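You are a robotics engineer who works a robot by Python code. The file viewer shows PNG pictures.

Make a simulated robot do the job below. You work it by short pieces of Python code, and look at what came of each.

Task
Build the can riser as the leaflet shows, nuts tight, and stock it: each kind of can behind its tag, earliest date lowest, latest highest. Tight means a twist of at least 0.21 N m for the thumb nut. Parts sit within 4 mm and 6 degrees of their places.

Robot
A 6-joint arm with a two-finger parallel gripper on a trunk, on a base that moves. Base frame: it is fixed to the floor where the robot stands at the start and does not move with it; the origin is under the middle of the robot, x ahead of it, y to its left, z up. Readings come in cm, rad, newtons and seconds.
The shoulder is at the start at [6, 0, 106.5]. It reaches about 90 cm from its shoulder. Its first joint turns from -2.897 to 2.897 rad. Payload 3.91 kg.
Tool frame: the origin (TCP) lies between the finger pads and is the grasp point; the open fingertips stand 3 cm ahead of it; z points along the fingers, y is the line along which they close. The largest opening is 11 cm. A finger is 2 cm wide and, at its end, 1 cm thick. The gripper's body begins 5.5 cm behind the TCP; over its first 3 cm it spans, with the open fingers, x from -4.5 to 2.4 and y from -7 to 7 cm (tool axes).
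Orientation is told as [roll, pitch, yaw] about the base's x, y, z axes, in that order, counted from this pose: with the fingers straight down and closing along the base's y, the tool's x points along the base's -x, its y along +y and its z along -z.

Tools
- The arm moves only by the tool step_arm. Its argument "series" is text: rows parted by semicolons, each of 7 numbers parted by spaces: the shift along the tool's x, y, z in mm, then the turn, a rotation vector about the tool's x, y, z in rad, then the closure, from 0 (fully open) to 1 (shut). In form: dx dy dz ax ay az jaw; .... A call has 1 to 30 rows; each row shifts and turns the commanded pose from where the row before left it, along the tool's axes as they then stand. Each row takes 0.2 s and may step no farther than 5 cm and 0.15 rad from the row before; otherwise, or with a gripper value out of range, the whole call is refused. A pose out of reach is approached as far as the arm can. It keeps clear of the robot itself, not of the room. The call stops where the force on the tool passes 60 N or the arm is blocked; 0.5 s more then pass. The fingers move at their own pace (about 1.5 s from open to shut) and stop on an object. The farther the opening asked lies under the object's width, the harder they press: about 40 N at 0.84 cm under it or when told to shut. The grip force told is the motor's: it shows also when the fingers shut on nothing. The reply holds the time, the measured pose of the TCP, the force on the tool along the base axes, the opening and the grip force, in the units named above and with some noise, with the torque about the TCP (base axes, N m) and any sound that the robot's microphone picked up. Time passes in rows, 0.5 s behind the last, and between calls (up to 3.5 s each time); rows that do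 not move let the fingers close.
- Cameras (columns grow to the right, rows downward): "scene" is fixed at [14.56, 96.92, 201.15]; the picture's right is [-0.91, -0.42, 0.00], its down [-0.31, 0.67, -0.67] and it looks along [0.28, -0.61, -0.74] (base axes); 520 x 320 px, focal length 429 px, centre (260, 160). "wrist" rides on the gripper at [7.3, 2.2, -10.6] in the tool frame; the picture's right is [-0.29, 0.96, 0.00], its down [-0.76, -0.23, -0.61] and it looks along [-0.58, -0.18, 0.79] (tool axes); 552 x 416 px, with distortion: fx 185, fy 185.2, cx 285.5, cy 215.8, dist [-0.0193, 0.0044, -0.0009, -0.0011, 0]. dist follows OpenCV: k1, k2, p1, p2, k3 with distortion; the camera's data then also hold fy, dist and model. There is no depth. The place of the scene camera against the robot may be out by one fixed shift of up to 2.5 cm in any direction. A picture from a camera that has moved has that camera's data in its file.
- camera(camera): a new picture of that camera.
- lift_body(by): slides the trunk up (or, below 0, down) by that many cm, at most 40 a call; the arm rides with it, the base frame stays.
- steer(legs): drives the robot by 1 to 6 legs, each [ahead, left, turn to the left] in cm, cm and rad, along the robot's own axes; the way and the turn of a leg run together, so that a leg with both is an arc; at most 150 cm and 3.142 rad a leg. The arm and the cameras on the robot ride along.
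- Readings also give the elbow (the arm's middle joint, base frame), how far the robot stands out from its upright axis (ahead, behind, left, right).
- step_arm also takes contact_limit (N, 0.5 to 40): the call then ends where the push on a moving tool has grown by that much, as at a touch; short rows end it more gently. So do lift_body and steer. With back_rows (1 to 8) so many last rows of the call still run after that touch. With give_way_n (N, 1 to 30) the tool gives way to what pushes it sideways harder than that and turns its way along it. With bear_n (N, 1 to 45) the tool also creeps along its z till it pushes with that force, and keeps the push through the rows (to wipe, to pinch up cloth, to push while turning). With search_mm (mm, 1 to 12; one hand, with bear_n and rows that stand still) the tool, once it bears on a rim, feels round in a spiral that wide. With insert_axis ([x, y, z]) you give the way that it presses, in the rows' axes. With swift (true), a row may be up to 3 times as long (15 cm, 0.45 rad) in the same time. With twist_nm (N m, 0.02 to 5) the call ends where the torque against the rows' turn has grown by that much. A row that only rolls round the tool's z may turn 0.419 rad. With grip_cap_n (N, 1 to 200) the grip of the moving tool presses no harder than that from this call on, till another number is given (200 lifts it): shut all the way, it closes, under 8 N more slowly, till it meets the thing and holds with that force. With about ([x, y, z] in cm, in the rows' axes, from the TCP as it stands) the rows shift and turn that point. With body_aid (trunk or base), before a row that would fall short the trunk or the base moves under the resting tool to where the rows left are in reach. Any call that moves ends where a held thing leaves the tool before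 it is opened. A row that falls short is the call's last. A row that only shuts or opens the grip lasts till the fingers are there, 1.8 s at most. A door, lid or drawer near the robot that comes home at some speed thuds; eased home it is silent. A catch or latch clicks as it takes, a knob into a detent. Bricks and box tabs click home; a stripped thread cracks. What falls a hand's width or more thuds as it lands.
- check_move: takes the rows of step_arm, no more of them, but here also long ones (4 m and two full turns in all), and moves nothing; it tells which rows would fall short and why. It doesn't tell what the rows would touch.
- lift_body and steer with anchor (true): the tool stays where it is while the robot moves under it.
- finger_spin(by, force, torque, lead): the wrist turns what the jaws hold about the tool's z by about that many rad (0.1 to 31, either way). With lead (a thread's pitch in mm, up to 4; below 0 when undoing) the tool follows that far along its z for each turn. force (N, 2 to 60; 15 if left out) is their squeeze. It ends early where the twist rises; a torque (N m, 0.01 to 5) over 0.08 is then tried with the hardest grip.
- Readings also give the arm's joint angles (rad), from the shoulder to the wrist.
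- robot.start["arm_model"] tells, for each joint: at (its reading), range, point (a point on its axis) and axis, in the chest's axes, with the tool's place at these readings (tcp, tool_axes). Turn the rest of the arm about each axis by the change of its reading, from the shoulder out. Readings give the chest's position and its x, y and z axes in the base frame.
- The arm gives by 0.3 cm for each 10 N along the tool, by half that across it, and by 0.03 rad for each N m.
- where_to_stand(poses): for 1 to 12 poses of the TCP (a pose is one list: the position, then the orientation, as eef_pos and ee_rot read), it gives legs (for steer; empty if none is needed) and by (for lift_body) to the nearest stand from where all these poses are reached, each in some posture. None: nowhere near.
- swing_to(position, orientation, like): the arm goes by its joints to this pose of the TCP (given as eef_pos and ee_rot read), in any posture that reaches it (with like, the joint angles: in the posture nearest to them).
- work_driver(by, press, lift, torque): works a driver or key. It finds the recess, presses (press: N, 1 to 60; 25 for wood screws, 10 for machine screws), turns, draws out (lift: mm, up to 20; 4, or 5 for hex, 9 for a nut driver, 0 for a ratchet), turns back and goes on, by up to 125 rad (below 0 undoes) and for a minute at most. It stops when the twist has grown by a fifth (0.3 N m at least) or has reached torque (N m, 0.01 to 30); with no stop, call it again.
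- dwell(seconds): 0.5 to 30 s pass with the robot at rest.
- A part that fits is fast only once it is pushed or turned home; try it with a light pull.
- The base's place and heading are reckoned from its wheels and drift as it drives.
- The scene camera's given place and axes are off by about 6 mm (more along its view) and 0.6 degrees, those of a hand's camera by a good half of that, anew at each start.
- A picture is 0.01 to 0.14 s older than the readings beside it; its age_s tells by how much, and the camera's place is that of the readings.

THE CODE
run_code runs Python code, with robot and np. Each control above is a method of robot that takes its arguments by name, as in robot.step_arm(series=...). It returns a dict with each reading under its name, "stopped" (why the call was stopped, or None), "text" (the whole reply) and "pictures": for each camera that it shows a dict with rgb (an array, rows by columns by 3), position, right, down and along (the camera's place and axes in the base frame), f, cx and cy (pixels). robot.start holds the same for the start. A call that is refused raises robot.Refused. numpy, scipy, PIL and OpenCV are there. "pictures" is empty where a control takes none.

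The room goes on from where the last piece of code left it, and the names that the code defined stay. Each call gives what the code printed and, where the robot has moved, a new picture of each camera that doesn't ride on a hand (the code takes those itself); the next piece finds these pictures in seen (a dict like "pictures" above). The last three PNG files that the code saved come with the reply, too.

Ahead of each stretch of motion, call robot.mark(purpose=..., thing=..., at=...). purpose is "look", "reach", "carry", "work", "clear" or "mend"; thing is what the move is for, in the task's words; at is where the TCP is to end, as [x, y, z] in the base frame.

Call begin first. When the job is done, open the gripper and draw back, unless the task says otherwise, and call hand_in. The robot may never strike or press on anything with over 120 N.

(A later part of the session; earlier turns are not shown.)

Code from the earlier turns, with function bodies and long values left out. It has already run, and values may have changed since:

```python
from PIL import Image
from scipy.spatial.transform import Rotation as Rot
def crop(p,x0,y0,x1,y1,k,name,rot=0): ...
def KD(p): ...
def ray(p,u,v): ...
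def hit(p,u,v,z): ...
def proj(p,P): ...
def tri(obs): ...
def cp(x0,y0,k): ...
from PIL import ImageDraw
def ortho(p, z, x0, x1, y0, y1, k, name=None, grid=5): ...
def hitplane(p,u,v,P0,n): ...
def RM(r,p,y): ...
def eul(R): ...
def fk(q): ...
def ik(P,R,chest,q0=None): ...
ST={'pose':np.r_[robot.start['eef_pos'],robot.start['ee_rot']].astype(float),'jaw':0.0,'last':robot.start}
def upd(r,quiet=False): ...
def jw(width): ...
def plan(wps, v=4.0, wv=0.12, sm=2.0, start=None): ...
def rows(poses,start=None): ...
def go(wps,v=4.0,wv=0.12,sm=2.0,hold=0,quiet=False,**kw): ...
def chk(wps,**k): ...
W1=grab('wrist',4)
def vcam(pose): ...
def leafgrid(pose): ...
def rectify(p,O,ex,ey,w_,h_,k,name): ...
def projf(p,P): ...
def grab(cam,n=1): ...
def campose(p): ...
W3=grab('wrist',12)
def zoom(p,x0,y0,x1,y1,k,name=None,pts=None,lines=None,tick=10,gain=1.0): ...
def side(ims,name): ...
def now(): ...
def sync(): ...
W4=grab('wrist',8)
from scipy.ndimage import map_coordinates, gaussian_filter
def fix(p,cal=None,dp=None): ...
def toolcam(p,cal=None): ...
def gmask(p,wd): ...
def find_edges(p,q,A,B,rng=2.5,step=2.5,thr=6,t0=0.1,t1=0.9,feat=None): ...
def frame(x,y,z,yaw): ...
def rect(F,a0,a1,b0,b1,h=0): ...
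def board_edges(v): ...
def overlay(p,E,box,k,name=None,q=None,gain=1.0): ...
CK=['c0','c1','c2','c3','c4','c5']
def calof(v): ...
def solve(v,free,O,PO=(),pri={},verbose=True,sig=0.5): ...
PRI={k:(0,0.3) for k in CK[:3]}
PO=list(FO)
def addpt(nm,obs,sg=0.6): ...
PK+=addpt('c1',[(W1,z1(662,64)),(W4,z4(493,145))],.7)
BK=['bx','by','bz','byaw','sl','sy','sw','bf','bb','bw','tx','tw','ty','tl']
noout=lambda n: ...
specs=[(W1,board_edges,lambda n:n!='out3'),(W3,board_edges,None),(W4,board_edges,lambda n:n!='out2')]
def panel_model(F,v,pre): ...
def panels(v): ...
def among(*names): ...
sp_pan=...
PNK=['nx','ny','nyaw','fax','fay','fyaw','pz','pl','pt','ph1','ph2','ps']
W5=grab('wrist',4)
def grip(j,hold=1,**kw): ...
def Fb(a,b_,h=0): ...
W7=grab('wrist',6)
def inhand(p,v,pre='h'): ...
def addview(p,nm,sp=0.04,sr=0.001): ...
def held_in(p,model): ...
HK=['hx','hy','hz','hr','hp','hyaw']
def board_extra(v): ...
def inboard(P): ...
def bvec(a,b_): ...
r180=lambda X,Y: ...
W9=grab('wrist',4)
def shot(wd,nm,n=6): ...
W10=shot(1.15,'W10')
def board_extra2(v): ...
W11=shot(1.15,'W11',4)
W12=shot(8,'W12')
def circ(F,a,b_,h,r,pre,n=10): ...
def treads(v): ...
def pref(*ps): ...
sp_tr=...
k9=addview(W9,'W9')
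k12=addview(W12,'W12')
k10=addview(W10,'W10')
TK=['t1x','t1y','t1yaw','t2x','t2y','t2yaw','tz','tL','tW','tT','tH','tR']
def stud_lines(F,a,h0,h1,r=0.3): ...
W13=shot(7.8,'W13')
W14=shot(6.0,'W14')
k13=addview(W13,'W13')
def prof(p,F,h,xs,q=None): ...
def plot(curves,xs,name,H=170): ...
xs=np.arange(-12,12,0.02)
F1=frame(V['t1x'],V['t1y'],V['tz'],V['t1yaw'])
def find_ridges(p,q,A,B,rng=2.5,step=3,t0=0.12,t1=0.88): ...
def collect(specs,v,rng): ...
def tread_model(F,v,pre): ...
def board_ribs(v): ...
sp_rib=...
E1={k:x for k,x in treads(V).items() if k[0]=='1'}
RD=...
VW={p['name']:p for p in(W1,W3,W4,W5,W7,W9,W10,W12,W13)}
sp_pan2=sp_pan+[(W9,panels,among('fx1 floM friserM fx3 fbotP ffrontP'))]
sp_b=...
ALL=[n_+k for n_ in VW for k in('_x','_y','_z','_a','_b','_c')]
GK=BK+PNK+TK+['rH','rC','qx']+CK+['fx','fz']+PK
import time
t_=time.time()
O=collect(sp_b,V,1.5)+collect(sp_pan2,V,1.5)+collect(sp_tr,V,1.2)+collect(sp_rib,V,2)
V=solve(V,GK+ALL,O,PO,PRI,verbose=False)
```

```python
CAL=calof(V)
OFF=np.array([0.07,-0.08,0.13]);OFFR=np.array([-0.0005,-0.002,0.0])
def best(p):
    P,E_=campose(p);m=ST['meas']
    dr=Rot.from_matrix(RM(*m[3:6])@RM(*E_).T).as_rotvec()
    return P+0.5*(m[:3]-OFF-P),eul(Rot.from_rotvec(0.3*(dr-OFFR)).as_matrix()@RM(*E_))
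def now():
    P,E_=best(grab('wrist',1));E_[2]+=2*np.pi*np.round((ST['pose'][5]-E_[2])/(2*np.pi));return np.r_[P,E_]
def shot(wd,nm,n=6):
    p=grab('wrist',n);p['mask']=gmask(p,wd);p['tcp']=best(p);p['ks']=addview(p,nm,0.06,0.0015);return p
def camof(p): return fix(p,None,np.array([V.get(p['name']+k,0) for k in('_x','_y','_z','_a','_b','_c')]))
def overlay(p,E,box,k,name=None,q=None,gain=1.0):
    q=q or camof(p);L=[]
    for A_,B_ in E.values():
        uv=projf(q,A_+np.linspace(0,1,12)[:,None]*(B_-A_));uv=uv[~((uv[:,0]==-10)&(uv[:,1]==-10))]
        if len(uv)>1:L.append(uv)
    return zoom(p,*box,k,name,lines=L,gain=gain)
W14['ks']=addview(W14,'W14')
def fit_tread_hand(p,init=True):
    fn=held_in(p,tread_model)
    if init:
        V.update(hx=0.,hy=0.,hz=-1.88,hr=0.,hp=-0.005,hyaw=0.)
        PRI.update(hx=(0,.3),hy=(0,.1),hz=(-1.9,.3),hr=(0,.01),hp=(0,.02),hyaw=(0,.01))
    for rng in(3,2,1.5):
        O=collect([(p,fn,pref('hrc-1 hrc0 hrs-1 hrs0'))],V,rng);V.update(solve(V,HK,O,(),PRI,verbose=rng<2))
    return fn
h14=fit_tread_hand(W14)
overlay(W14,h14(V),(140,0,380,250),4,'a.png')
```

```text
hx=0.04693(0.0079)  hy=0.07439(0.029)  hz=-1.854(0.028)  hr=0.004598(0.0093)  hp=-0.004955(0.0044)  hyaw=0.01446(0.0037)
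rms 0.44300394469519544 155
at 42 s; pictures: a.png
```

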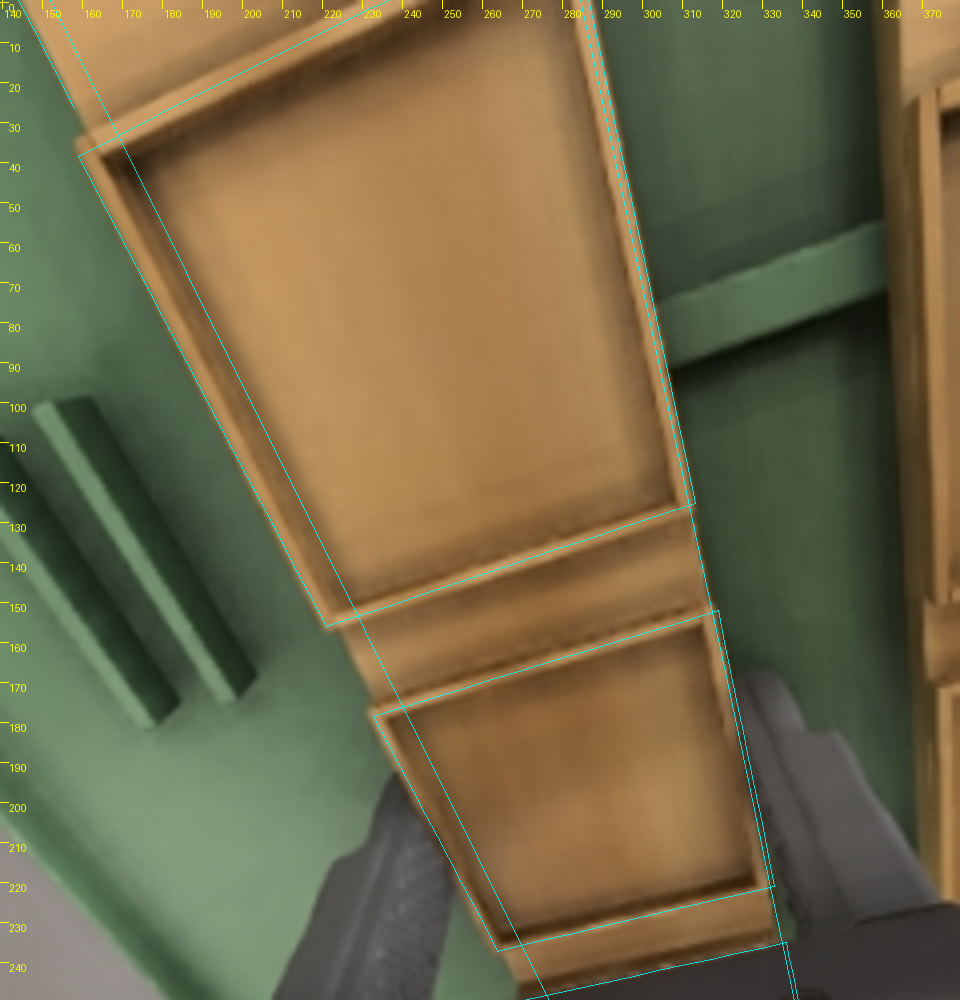

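```python
sync();p0=ST['pose'].copy();ty_=V['byaw']+np.pi/2
T=Fb(-3.8,-0.05,0);T[2]=97.3
robot.mark(purpose='carry',thing='tread onto the low studs',at=[T[0],T[1],94.5])
go([(p0[0],p0[1],94,0,0,p0[5],1,2.5),(p0[0]-1,p0[1]-2,102.5,0,0,p0[5]+0.1,1),(T[0]-0.2,T[1]+2,103,0,0,ty_,1),(T[0],T[1],101,0,0,ty_,1,2.5),(*T,0,0,ty_,1,2.0)],v=4,wv=0.135)
W15=shot(6,'W15');print(T,ty_,W15['tcp'])
def placed(v):
    Fq=frame(v['bx'],v['by'],v['bz'],v['byaw']);E={}
    for s,n_ in((1,'L'),(-1,'R')):
        c_=Fq(v[n_+'dx'],s*v['sy']+v[n_+'dy'],-v['sd']);E.update(panel_model(frame(*c_,v['byaw']+v[n_+'dyaw']),v,n_))
    return E
V.update(Ldx=0,Ldy=0,Ldyaw=0,Rdx=0,Rdy=0,Rdyaw=0,sd=1.1)
V.update(hy=0,hyaw=0,hr=0)
E=held_in(W15,tread_model)(V);E.update(board_edges(V));E.update(board_ribs(V));E.update(placed(V))
overlay(W15,E,(0,0,552,280),3,'a.png')
```

```text
t 46.9 pos [56.1, 9.07, 97.46] rot [-0.004, -0.005, 1.406] F [1.0, -0.2, -0.9] T [-0.01, 0.01, -0.02] w 5.93 gf 40.3 stop None
   > joints allow a turn about the tool's z of: [4.538, -1.222]
[55.935  9.196 97.3  ] 1.3964509646718652 (array([56.028,  9.067, 97.259]), array([-0.003, -0.001,  1.404]))
at 47 s; pictures: scene, a.png
```

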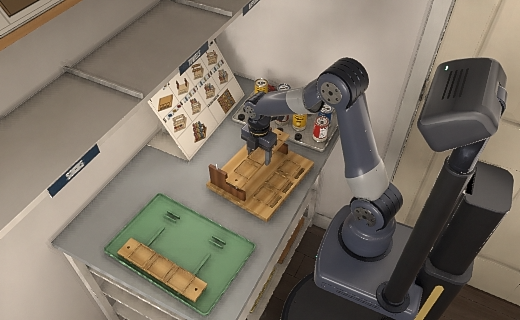

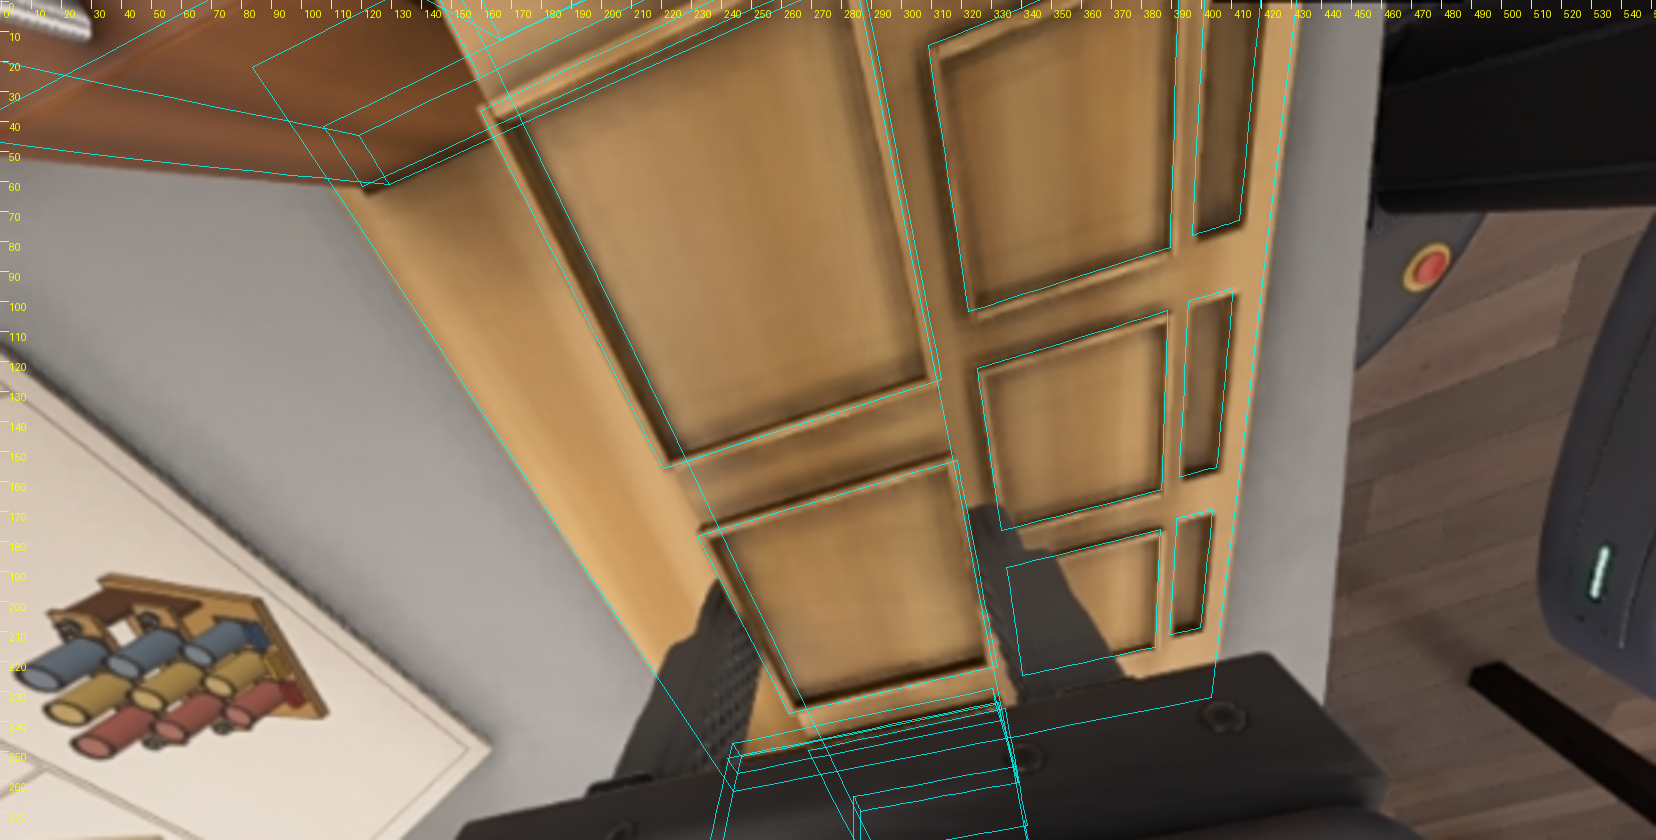

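```python
for k in W15['ks']:PRI[k]=(0,0.2 if k[-1] in 'xyz' else 0.003)
sb15=[(W15,board_edges,pref('tag out3 out1')),(W15,board_ribs,lambda n:not n.endswith('_1'))]
for rng in(3,1.5):
    O=collect(sb15,V,rng);V=solve(V,W15['ks'],O,(),PRI,verbose=rng<2)
h15=held_in(W15,tread_model)
PRI.update(hy=(0,.05),hyaw=(0,.004),hr=(0,.005))
V.update(hy=0,hyaw=0,hr=0,hx=0.03)
for rng in(2,1.2):
    O=collect([(W15,h15,pref('hrc-1 hrc0 hrs-1 hrs0M')),(W14,h14,pref('hrc-1 hrc0 hrs-1'))],V,rng);V=solve(V,HK,O,(),PRI,verbose=rng<2)
for n_ in 'LR':PRI.update({n_+'dx':(0,.07),n_+'dy':(0,.06),n_+'dyaw':(0,.005)})
W11['ks']=addview(W11,'W11',0.1,0.002)
sp_pl=[(W12,placed,among('LfrontM LloM LriserM LhiM Lx4 LbackP Lx1 Lx3 LfrontP')),(W15,placed,among('RbackP')),(W10,placed,among('RbackP RfrontP RriserP RloP'))]
for rng in(2.5,1.5):
    O=collect(sp_pl,V,rng);V=solve(V,['Ldx','Ldy','Ldyaw','Rdx','Rdy','Rdyaw','sd'],O,(),PRI,verbose=rng<2)
def holes(p):
    F=held_in(p,lambda F,v,pre:F)(V);return inboard(F(-V['tH'],0,-V['tT'])),inboard(F(V['tH'],0,-V['tT']))
print(holes(W15))
E=h15(V);E.update(board_edges(V));E.update(board_ribs(V));E.update(placed(V))
overlay(W15,E,(100,0,440,250),4,'a.png');overlay(W12,placed(V),(60,140,200,280),7,'b.png')
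```

```text
W15_x=0.07822(0.039)  W15_y=-0.2456(0.03)  W15_z=-0.1226(0.022)  W15_a=0.002679(0.0022)  W15_b=0.002259(0.0029)  W15_c=-0.0009212(0.0014)
rms 0.27286282835753817 336
hx=0.05596(0.0063)  hy=-0.01183(0.016)  hz=-1.816(0.019)  hr=0.0006565(0.0046)  hp=-0.009173(0.0031)  hyaw=0.003706(0.0021)
rms 0.22588413353541487 282
Ldx=-0.09385(0.021)  Ldy=0.05491(0.046)  Ldyaw=0.007316(0.006)  Rdx=0.02438(0.015)  Rdy=-0.05292(0.034)  Rdyaw=0.003311(0.0047)  sd=1.078(0.031)
rms 0.423285874187895 237
(array([ -3.42 , -13.113,   6.561]), array([-3.692, 12.478,  6.873]))
at 47 s; pictures: a.png, b.png
```

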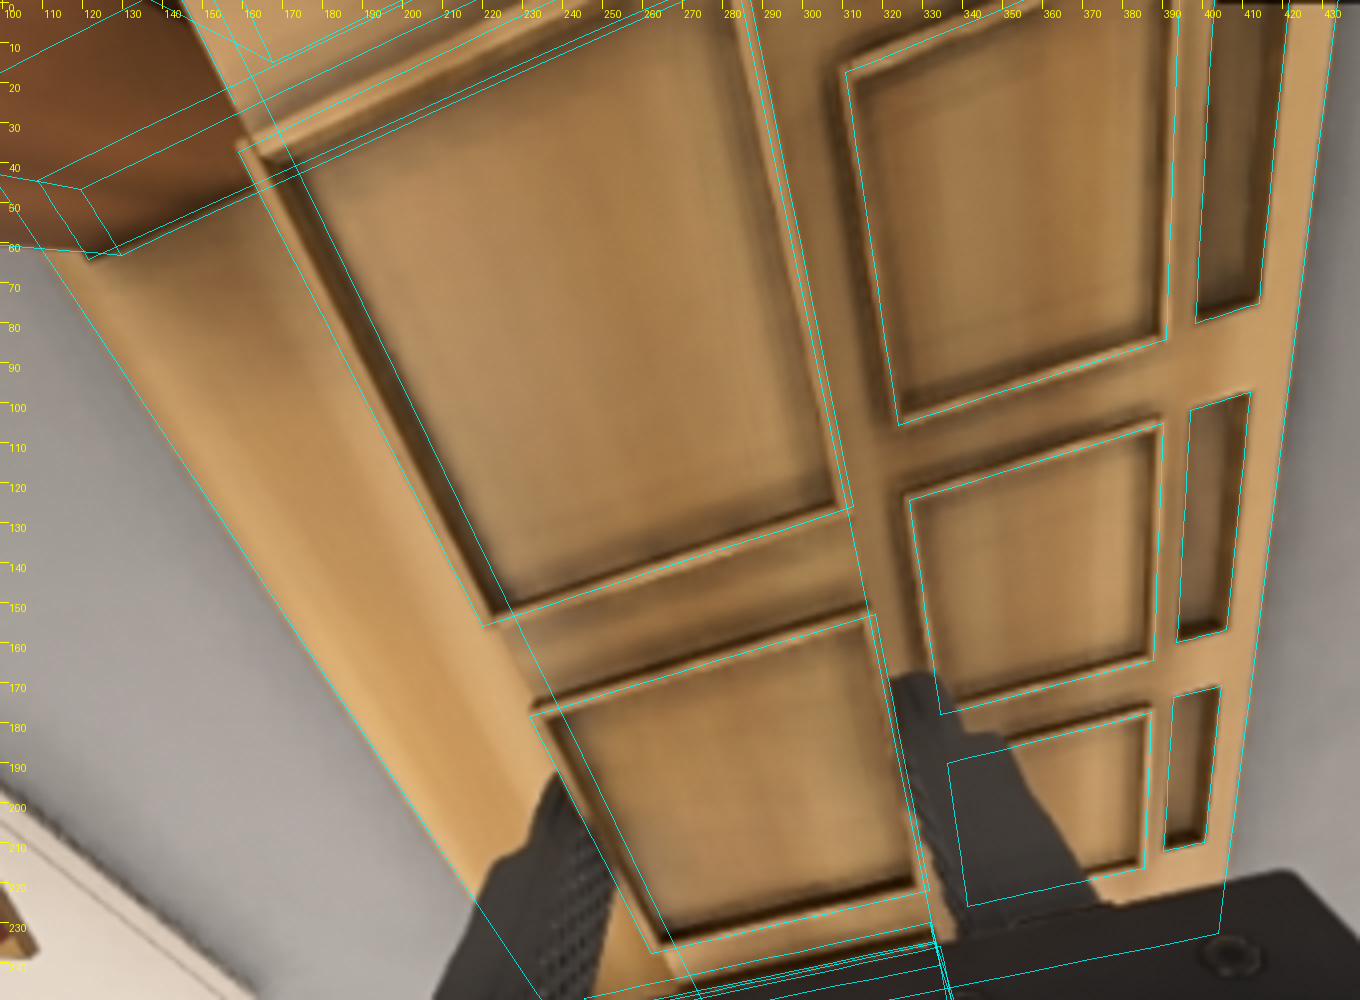

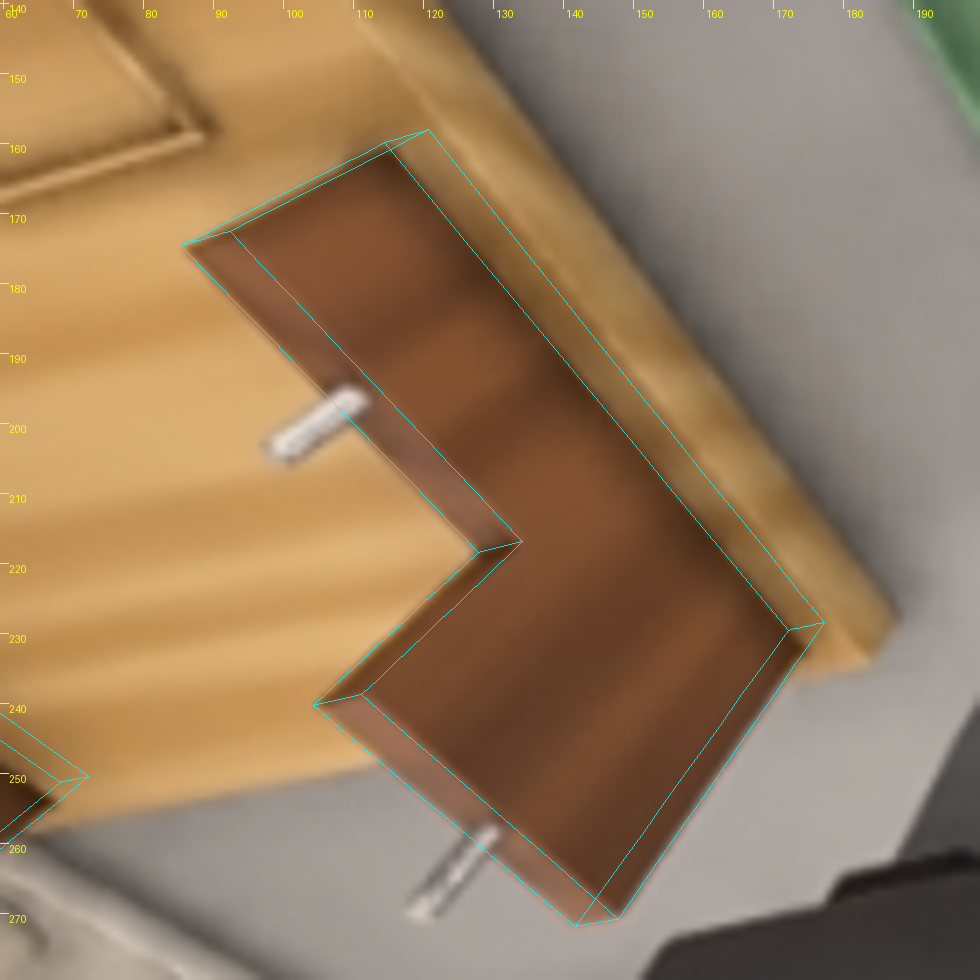

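```python
p0=ST['pose'].copy();P=p0[:3]+bvec(-0.27,0.30)+[0,0,-0.3]
go([(*P,0,0.011,p0[5]-0.0085,1,0.3)],sm=1)
def loc_board(p,sb,sp=0.3):
    for k in p['ks']:PRI[k]=(0,sp if k[-1] in 'xyz' else 0.003)
    for rng in(3,1.5):
        O=collect([(p,fn,fl) for _,fn,fl in sb],V,rng);V.update(solve(V,p['ks'],O,(),PRI,verbose=rng<2))
W16=shot(6,'W16')
for k in('_x','_y','_z'):V['W16'+k]=V['W15'+k]
loc_board(W16,sb15);print(holes(W16))
```

```text
t 48.0 pos [55.8, 9.4, 96.92] rot [-0.001, 0.009, 1.396] F [-0.5, 0.8, -0.8] T [-0.02, 0.01, -0.01] w 5.93 gf 39.2 stop None
   > joints allow a turn about the tool's z of: [4.538, -1.222]
W16_x=0.1344(0.041)  W16_y=-0.2581(0.029)  W16_z=-0.03945(0.022)  W16_a=0.001649(0.0021)  W16_b=0.002618(0.003)  W16_c=-0.001232(0.0014)
rms 0.29463113333095886 328
(array([ -3.851, -12.756,   6.348]), array([-3.885, 12.838,  6.359]))
at 48 s; pictures: scene
```

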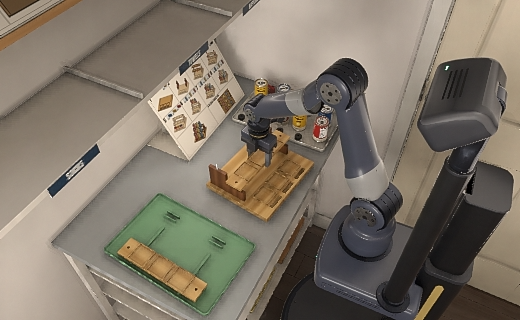

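```python
p0=ST['pose'].copy();P=p0[:3]+bvec(0.04,-0.04)
z0=now()[2]
r=go([(P[0],P[1],P[2]-0.15,*p0[3:],1,0.3),(P[0],P[1],P[2]-2.9,*p0[3:],1,0.35)],sm=1,contact_limit=7)
print(z0-now()[2])
W17=shot(6,'W17');crop(W17,0,0,552,280,2,'a.png',180)
```

```text
t 50.5 pos [55.85, 9.33, 94.65] rot [0.0, 0.005, 1.395] F [0.9, -0.1, -1.0] T [0.0, -0.01, 0.02] w 5.93 gf 39.8 stop stopped in row 10: the force on the tool changed by as much as was asked; the commanded pose now lies on the row's line, as far along as the tool got
   > joints allow a turn about the tool's z of: [4.538, -1.222]
   > stopped in row 10: the force on the tool changed by as much as was asked; the commanded pose now lies on the row's line, as far along as the tool got
2.266876738903818
at 50 s; pictures: scene, a.png
```

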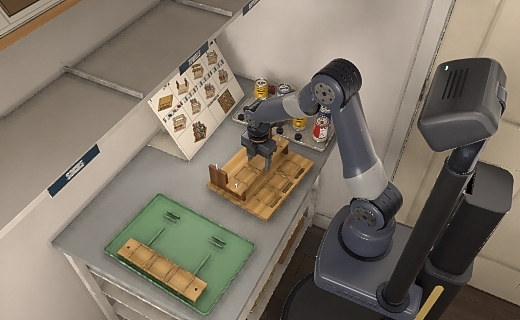

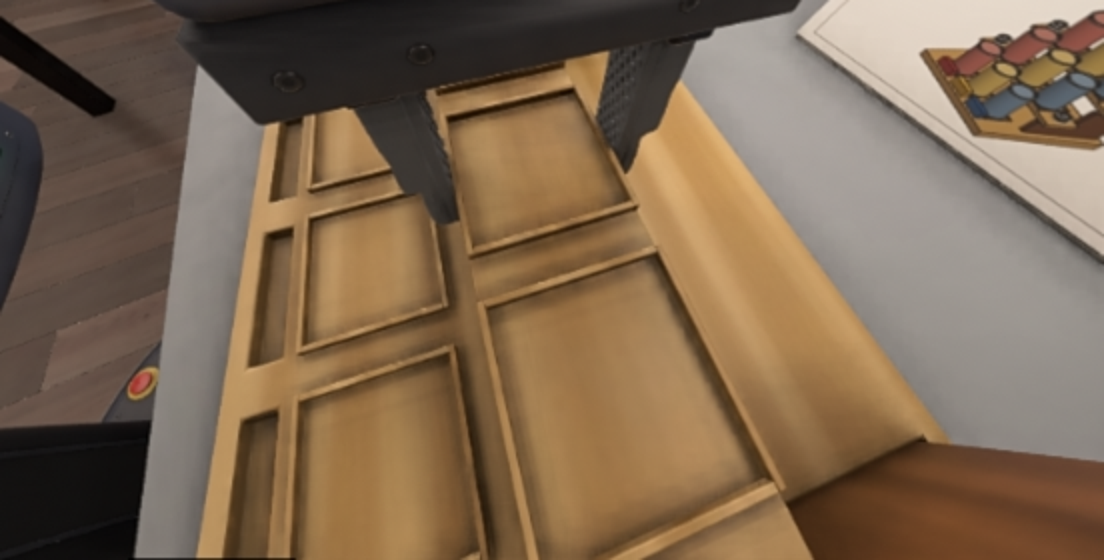

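```python
F2=frame(V['t2x'],V['t2y'],0,V['t2yaw'])
def strip(p,z,k=60):
    return rectify(camof(p),F2(8,7,z),F2(0,-1,0)-F2(0,0,0),F2(-1,0,0)-F2(0,0,0),5,16,k,None)
ims=[]
for z in(86.6,87.2):
    for p in(W4,W12,W5):
        I=strip(p,z);d=ImageDraw.Draw(I)
        for yy in(3,4,5,6):d.line([((7-yy)*60,0),((7-yy)*60,30)],fill='red');d.text(((7-yy)*60+2,30),str(yy),fill='red')
        d.text((5,60),'%s z=%g'%(p['name'],z),fill='yellow');ims.append(I)
side(ims,'a.png')
zoom(W12,350,0,410,200,6,'b.png',gain=1.5)
```

```text
at 50 s; pictures: a.png, b.png
```

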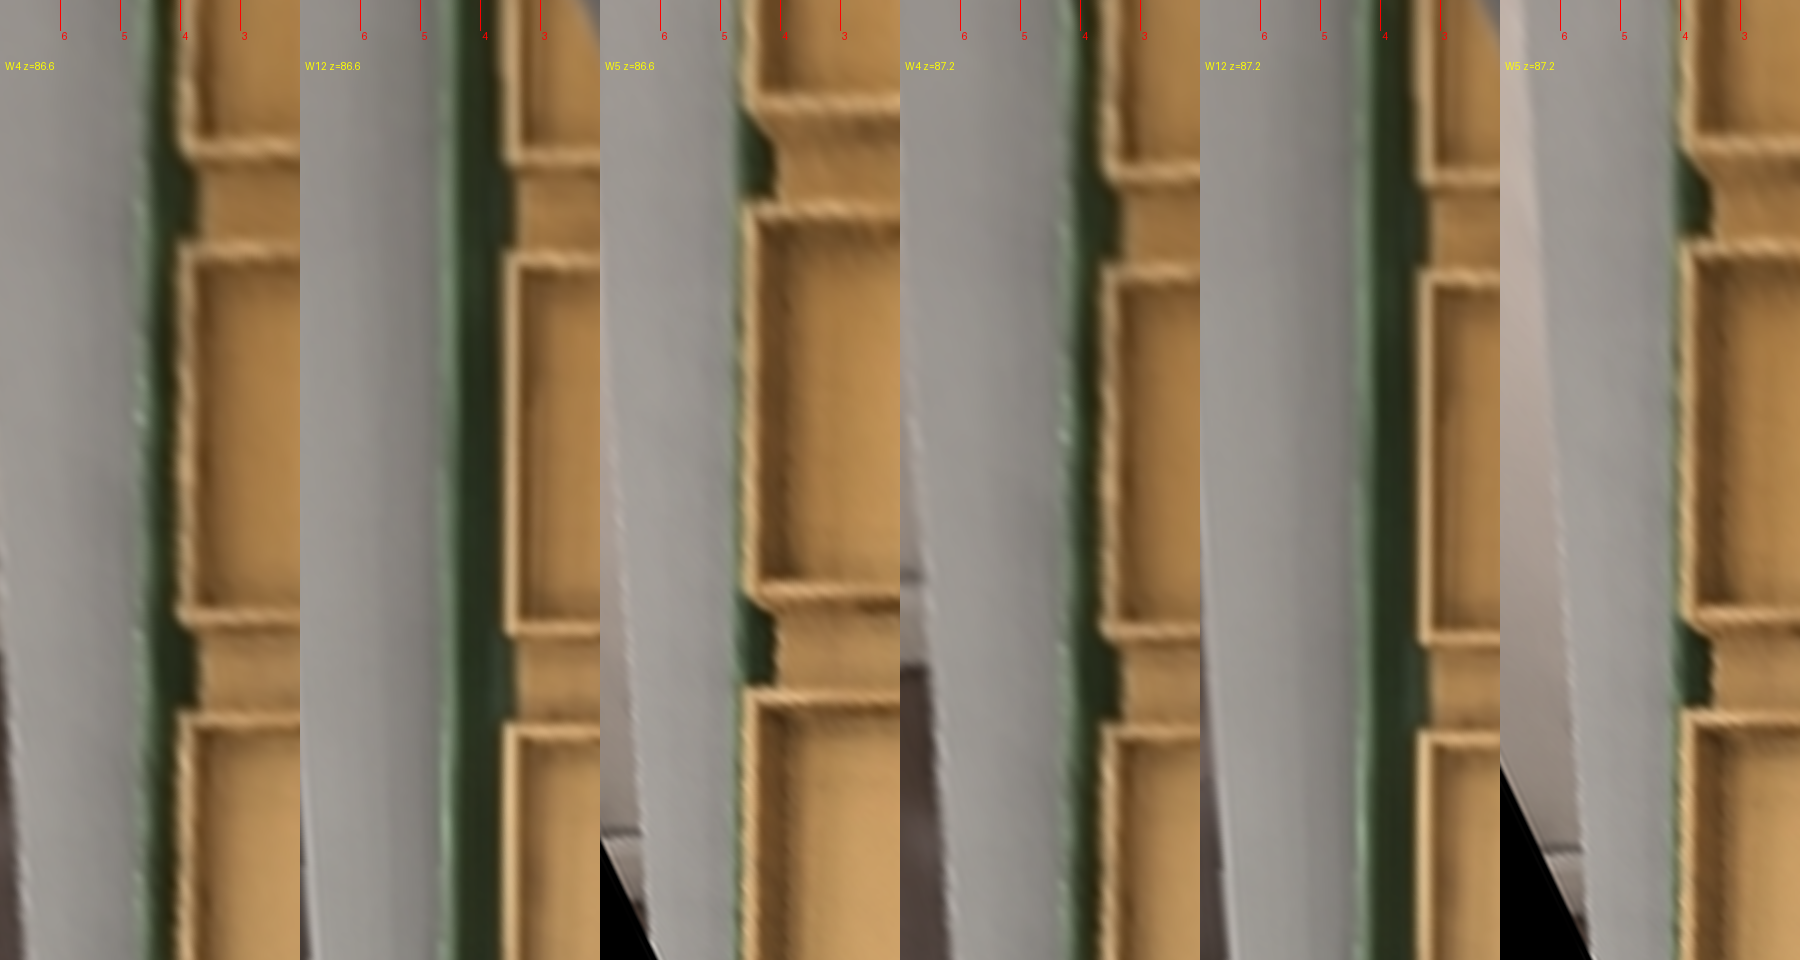

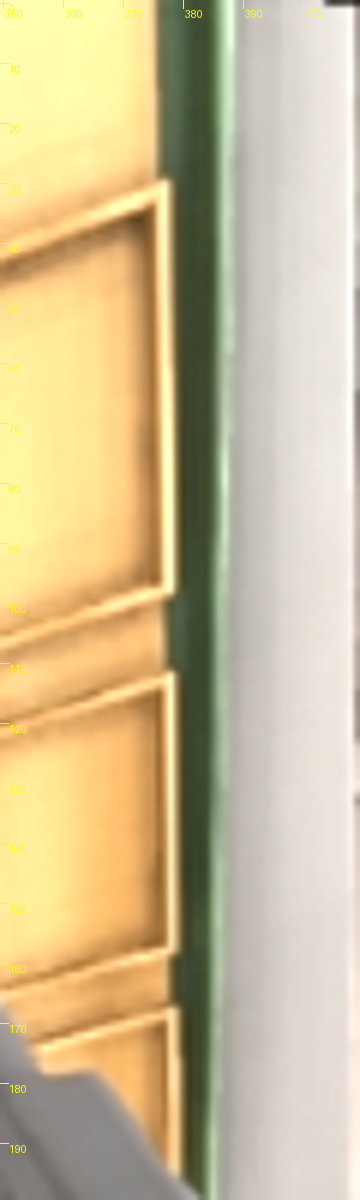

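```python
sync();p0=ST['pose'].copy()
robot.mark(purpose='clear',thing='tread',at=[p0[0],p0[1],103])
grip(jw(7.4),1)
G=np.array([V['t2x'],V['t2y'],89.95]);yw=V['t2yaw']
robot.mark(purpose='reach',thing='second tread',at=list(G))
go([(p0[0],p0[1],103.5,0,0,p0[5],jw(7.4),3),(G[0]-3,G[1]-14,103,0,0,0.25,jw(7.4)),(G[0],G[1],96,0,0,yw,jw(7.2)),(G[0],G[1],92.5,0,0,yw,jw(7.2),2.5)],v=4.5,wv=0.135)
W18=shot(7.2,'W18');print(W18['tcp'])
for k in W18['ks']:PRI[k]=(0,0.3 if k[-1] in 'xyz' else 0.003)
for rng in(3,1.5):
    O=collect([(W18,treads,pref('2rc 2rs-1 2rs0'))],V,rng);V=solve(V,W18['ks'],O,(),PRI,verbose=rng<2)
overlay(W18,{k:x for k,x in treads(V).items() if k[0]=='2'},(160,0,420,250),4,'a.png')
```

```text
t 51.2 pos [55.88, 9.36, 94.66] rot [-0.003, 0.012, 1.394] F [-0.4, -0.3, 0.3] T [0.03, -0.01, 0.0] w 7.46 gf 0.0 stop None
   > mean force: [-0.12, -0.05, -0.19]
   > joints allow a turn about the tool's z of: [4.538, -1.222]
t 56.0 pos [66.46, 54.6, 92.36] rot [-0.006, -0.007, -0.115] F [0.1, 0.3, 0.5] T [-0.02, 0.02, -0.04] w 7.28 gf 0.0 stop None
   > joints allow a turn about the tool's z of: [2.269, -3.665]
(array([66.347, 54.621, 92.163]), array([-0.006, -0.004, -0.117]))
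W18_x=-0.01066(0.015)  W18_y=0.05179(0.019)  W18_z=0.1299(0.021)  W18_a=0.0006242(0.003)  W18_b=0.0003438(0.0025)  W18_c=-0.0005143(0.0018)
rms 0.11781655115453693 222
at 56 s; pictures: scene, a.png
```

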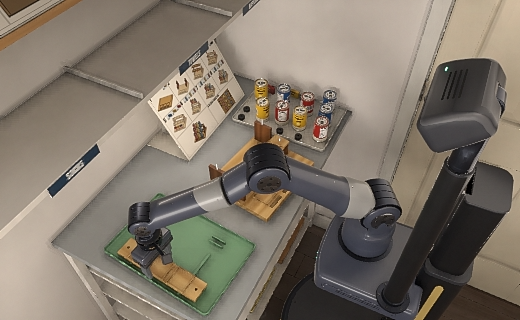

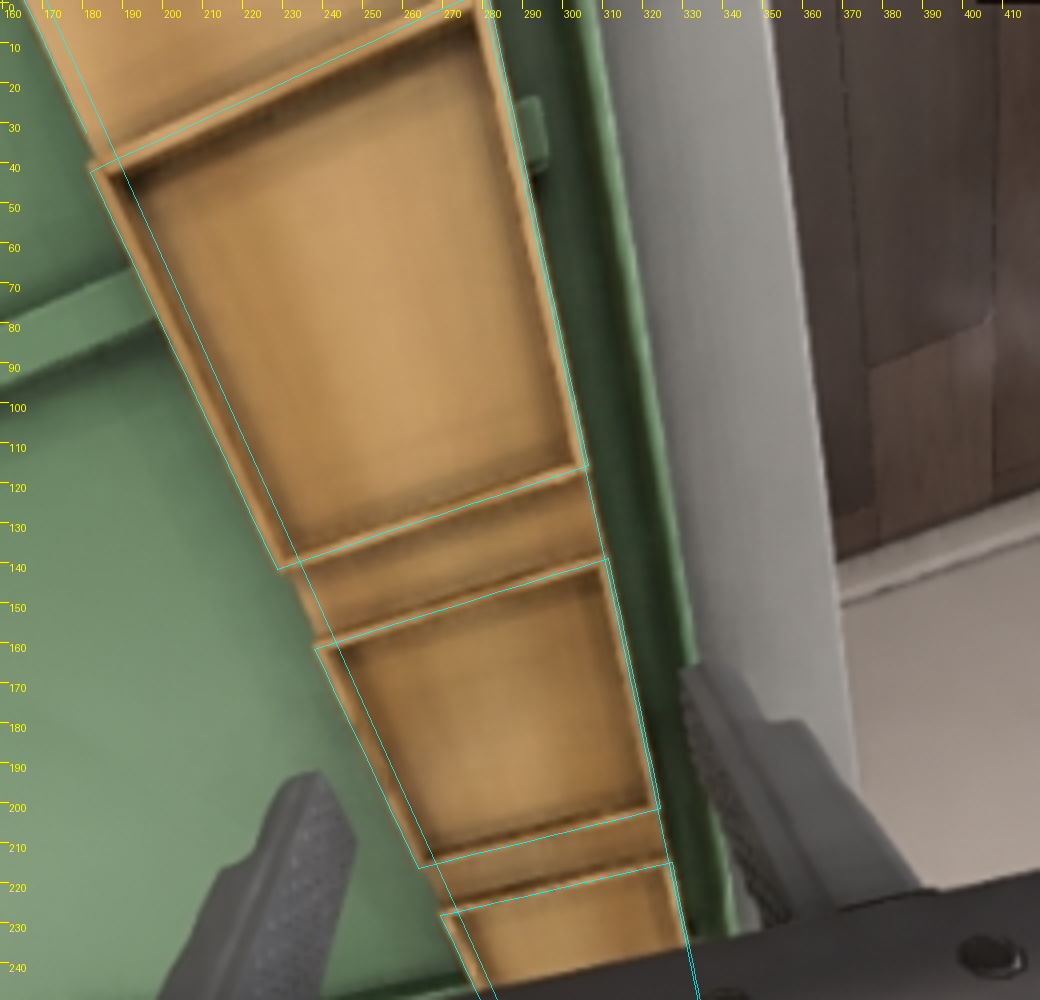

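```python
p0=ST['pose'].copy();P=p0[:3]+[-0.1,-0.09,-2.34]
r=go([(*P,0.004,0.003,p0[5]+0.002,jw(7.2),1.0)],sm=1,contact_limit=8)
assert not r['stopped']
grip(1.0,1)
print(now())
sync();p0=ST['pose'].copy()
T=Fb(3.8,-0.03,0)-[0.11,-0.25,0];T[2]=102.2
robot.mark(purpose='carry',thing='second tread onto the high studs',at=[T[0],T[1],99.5])
go([(p0[0],p0[1],94,0,0,p0[5],1,2.5),(p0[0]-2,p0[1]-6,103.5,0,0,p0[5]+0.1,1),(T[0]-0.2,T[1]+2,103.8,0,0.004,ty_-0.02,1),(*T,0,0.005,ty_-0.004,1,1.5)],v=4,wv=0.135)
W19=shot(6,'W19');print(T,ty_,W19['tcp'])
for k in('_x','_y','_z'):V['W19'+k]=V['W16'+k]
h19=held_in(W19,tread_model);V.update(hx=0,hy=0,hz=-2.29,hr=0,hp=-0.005,hyaw=0.003)
E=h19(V);E.update(board_edges(V));E.update(board_ribs(V));E.update(placed(V))
overlay(W19,E,(0,0,552,280),3,'a.png')
```

```text
t 57.3 pos [66.32, 54.49, 90.33] rot [0.004, -0.004, -0.115] F [-0.3, -2.6, 5.1] T [0.16, -0.04, 0.06] w 7.25 gf 0.0 stop None
   > joints allow a turn about the tool's z of: [2.269, -3.665]
t 58.5 pos [66.38, 54.54, 90.35] rot [0.009, -0.003, -0.115] F [1.3, 1.5, 2.7] T [0.2, 0.08, 0.0] w 5.93 gf 39.1 stop None
   > mean force: [-0.29, 0.64, 4.63]
   > joints allow a turn about the tool's z of: [2.269, -3.665]
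[66.316 54.585 90.271  0.01  -0.001 -0.116]
t 63.4 pos [63.43, 8.34, 102.45] rot [-0.003, 0.011, 1.394] F [0.1, -0.9, -1.4] T [0.0, -0.01, -0.04] w 5.93 gf 39.7 stop None
   > joints allow a turn about the tool's z of: [4.538, -1.222]
[ 63.314   8.147 102.2  ] 1.3964509646718652 (array([ 63.362,   8.328, 102.358]), array([-0.001,  0.014,  1.393]))
at 63 s; pictures: scene, a.png
```

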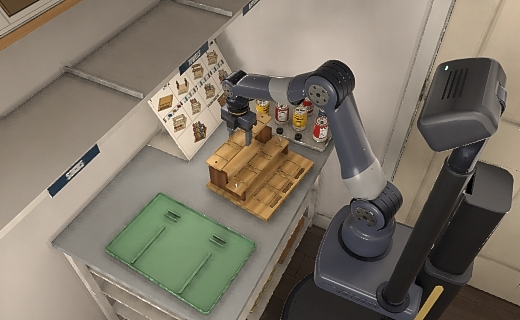

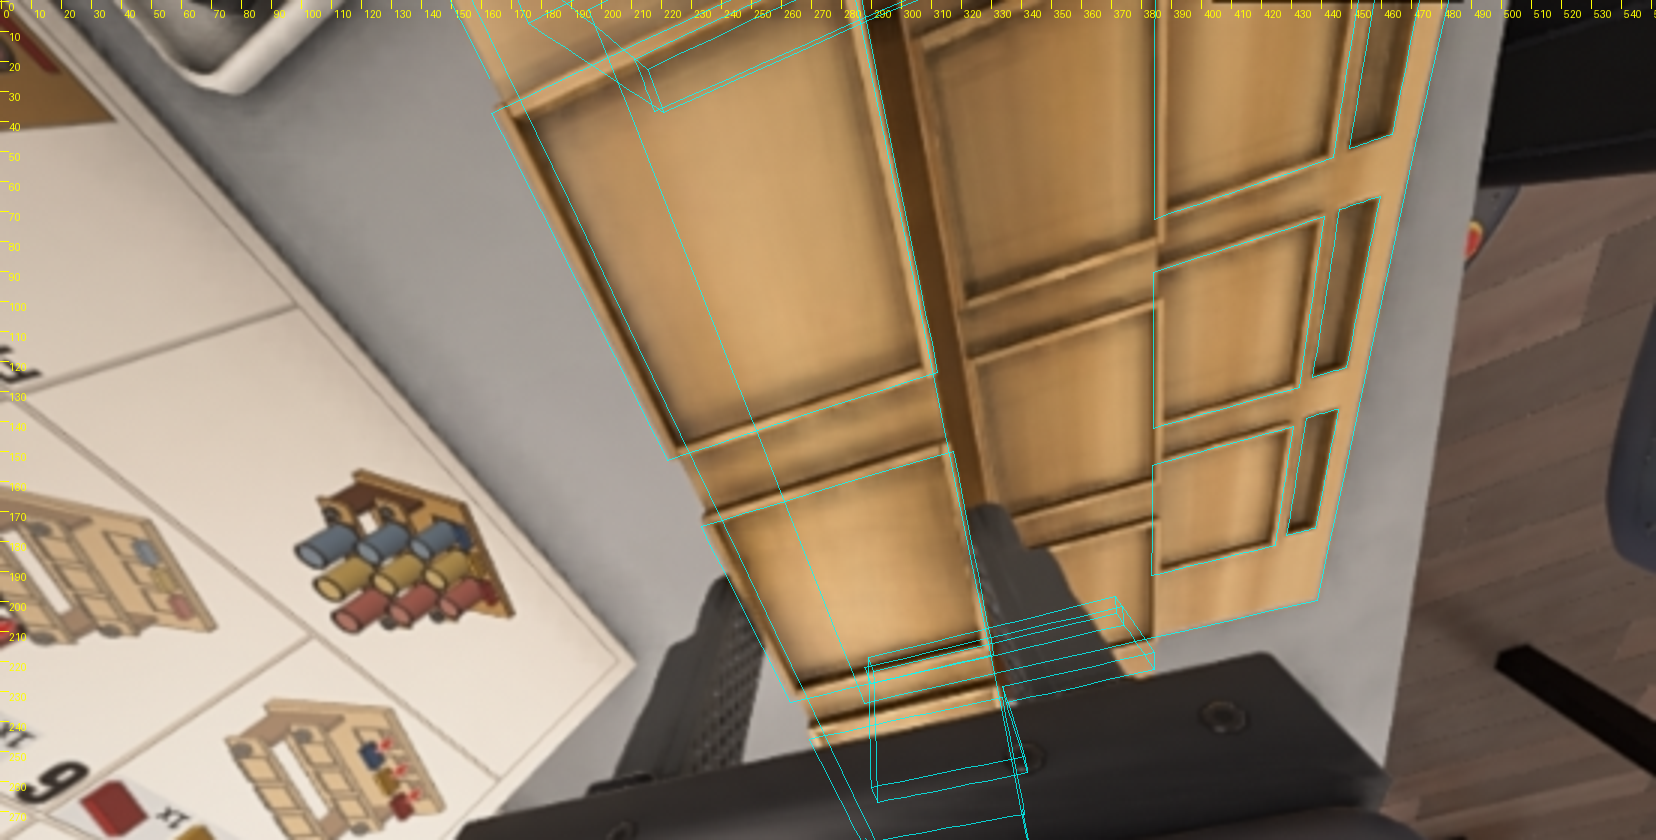

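```python
sb19=[(W19,board_edges,pref('tag out3')),(W19,board_ribs,lambda n:not n.endswith('_1'))]
loc_board(W19,sb19)
V.update(hz=-2.62);PRI.update(hz=(-2.6,.3),hr=(0,.01))
for rng in(2.5,1.5,1.2):
    O=collect([(W19,h19,pref('hrc-1 hrc0 hrs-1 hrs0'))],V,rng);V=solve(V,HK,O,(),PRI,verbose=rng<1.3)
print(holes(W19))
def treads_on(v):
    Fq=frame(v['bx'],v['by'],v['bz'],v['byaw']);E={}
    for n_,x,z in(('a',-3.8,v['az']),('b',3.8,v['az']+v['rise'])):
        E.update(tread_model(frame(*Fq(x+v[n_+'dx'],v[n_+'dy'],z),v['byaw']+np.pi/2+v[n_+'dyaw']),v,n_))
    return E
V.update(az=4.9,rise=4.6,adx=0,ady=0,adyaw=0,bdx=0,bdy=0,bdyaw=0)
for rng in(2.5,1.5):
    O=collect([(W19,treads_on,pref('arc ars-1 ars0'))],V,rng);V=solve(V,['az','adx','ady','adyaw'],O,(),PRI,verbose=rng<2)
E=h19(V);E.update({k:x for k,x in treads_on(V).items() if k[0]=='a'})
overlay(W19,E,(140,0,420,250),4,'a.png')
```

```text
W19_x=0.1479(0.064)  W19_y=-0.3103(0.058)  W19_z=0.001306(0.082)  W19_a=0.0007791(0.0024)  W19_b=0.001211(0.003)  W19_c=-0.001444(0.0018)
rms 0.23857282062901405 280
hx=-0.004387(0.0083)  hy=0.0388(0.016)  hz=-2.691(0.031)  hr=0.09023(0.011)  hp=0.007585(0.0055)  hyaw=0.001403(0.0023)
rms 0.8550271134588519 145
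(array([  3.709, -12.747,  11.334]), array([ 3.787, 12.842, 10.804]))
az=4.92(0.036)  adx=0.1174(0.023)  ady=0.07779(0.01)  adyaw=0.00239(0.003)
rms 0.176592976873985 104
at 63 s; pictures: a.png
```

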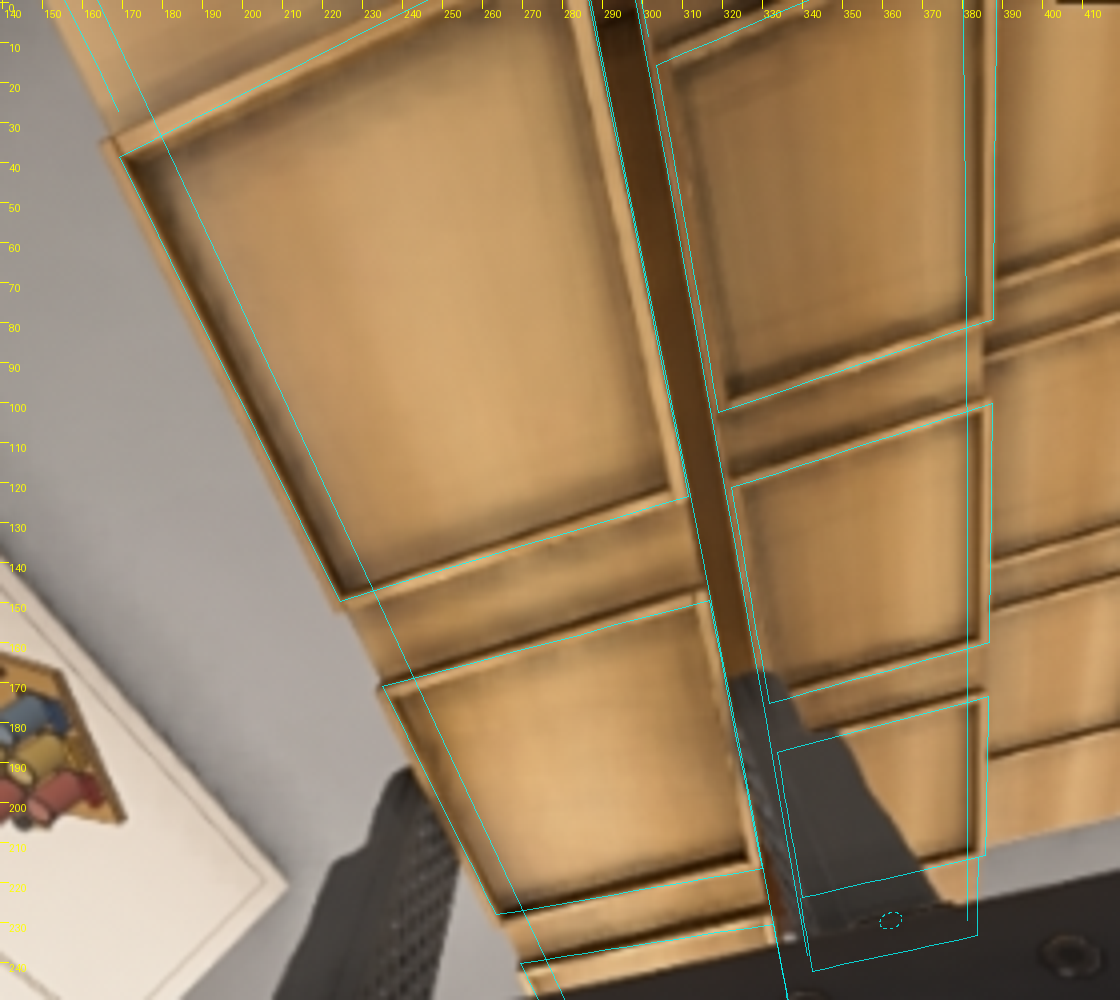

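```python
V.update(hx=0,hy=0,hz=-2.55,hr=0,hp=-0.003,hyaw=0.003);PRI.update(hz=(-2.55,.3),hr=(0,.004),hy=(0,.03),hyaw=(0.002,.003))
for rng in(2.5,1.5):
    O=collect([(W19,h19,pref('hrc-1 hrc0 hrc1M'))],V,rng);V=solve(V,HK,O,(),PRI,verbose=rng<2)
q=camof(W19);E=h19(V);O2=[]
for nm,ft in(('hrs-1M',(1,0,-1)),('hrs0M',(1,0,-1)),('hsideNM',(1,0,-1)),('hrs-1P',None),('hrs0P',None)):
    s=find_edges(W19,q,*E[nm],2.0,feat=ft);print(nm,len(s))
    if len(s):O2.append((W19,h19,nm,s))
PRI.update(hr=(0,.01))
V=solve(V,HK,O+O2,(),PRI);print(holes(W19))
overlay(W19,h19(V),(140,0,360,250),5,'a.png')
```

```text
hx=0.007108(0.0078)  hy=3.727e-07(0.03)  hz=-2.539(0.029)  hr=-0.001044(0.0041)  hp=-0.003544(0.0052)  hyaw=0.002712(0.0028)
rms 0.18172295803079452 71
hrs-1M 40
hrs0M 7
hsideNM 6
hrs-1P 39
hrs0P 3
hx=0.01039(0.0074)  hy=-0.01703(0.013)  hz=-2.545(0.026)  hr=-0.01019(0.01)  hp=-0.0006589(0.0041)  hyaw=0.003756(0.0018)
rms 0.17120494155228214 166
(array([  3.88 , -12.726,  11.37 ]), array([ 3.898, 12.867, 11.051]))
at 63 s; pictures: a.png
```

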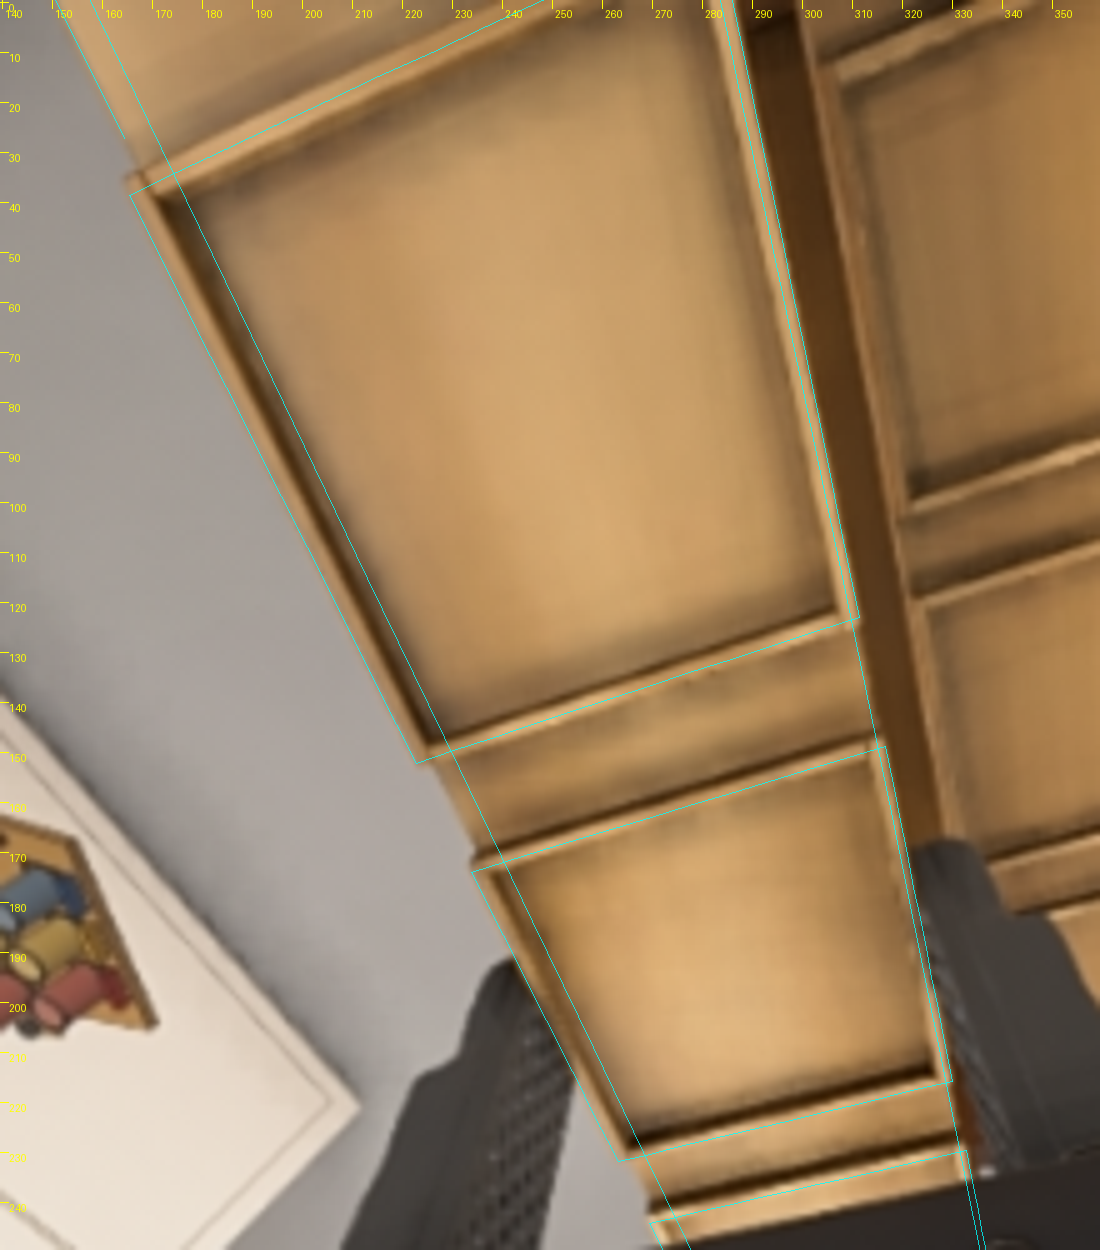

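```python
p0=ST['pose'].copy();P=p0[:3]+bvec(-0.05,-0.08)
z0=now()[2]
e_=[p0[3]+0.002,p0[4]-0.011,p0[5]+0.001]
r=go([(P[0],P[1],P[2]-0.3,*e_,1,0.2),(P[0],P[1],P[2]-3.2,*e_,1,0.35)],sm=1,contact_limit=7)
print(z0-now()[2])
W20=shot(6,'W20');crop(W20,0,0,552,280,2,'a.png',180)
```

```text
t 65.5 pos [63.29, 8.04, 100.9] rot [0.0, 0.015, 1.393] F [-0.8, 0.6, 0.5] T [-0.27, 0.06, -0.04] w 5.93 gf 40.0 stop stopped in row 8: the force on the tool changed by as much as was asked; the commanded pose now lies on the row's line, as far along as the tool got
   > joints allow a turn about the tool's z of: [4.538, -1.222]
   > stopped in row 8: the force on the tool changed by as much as was asked; the commanded pose now lies on the row's line, as far along as the tool got
1.6243665306016624
at 66 s; pictures: scene, a.png
```

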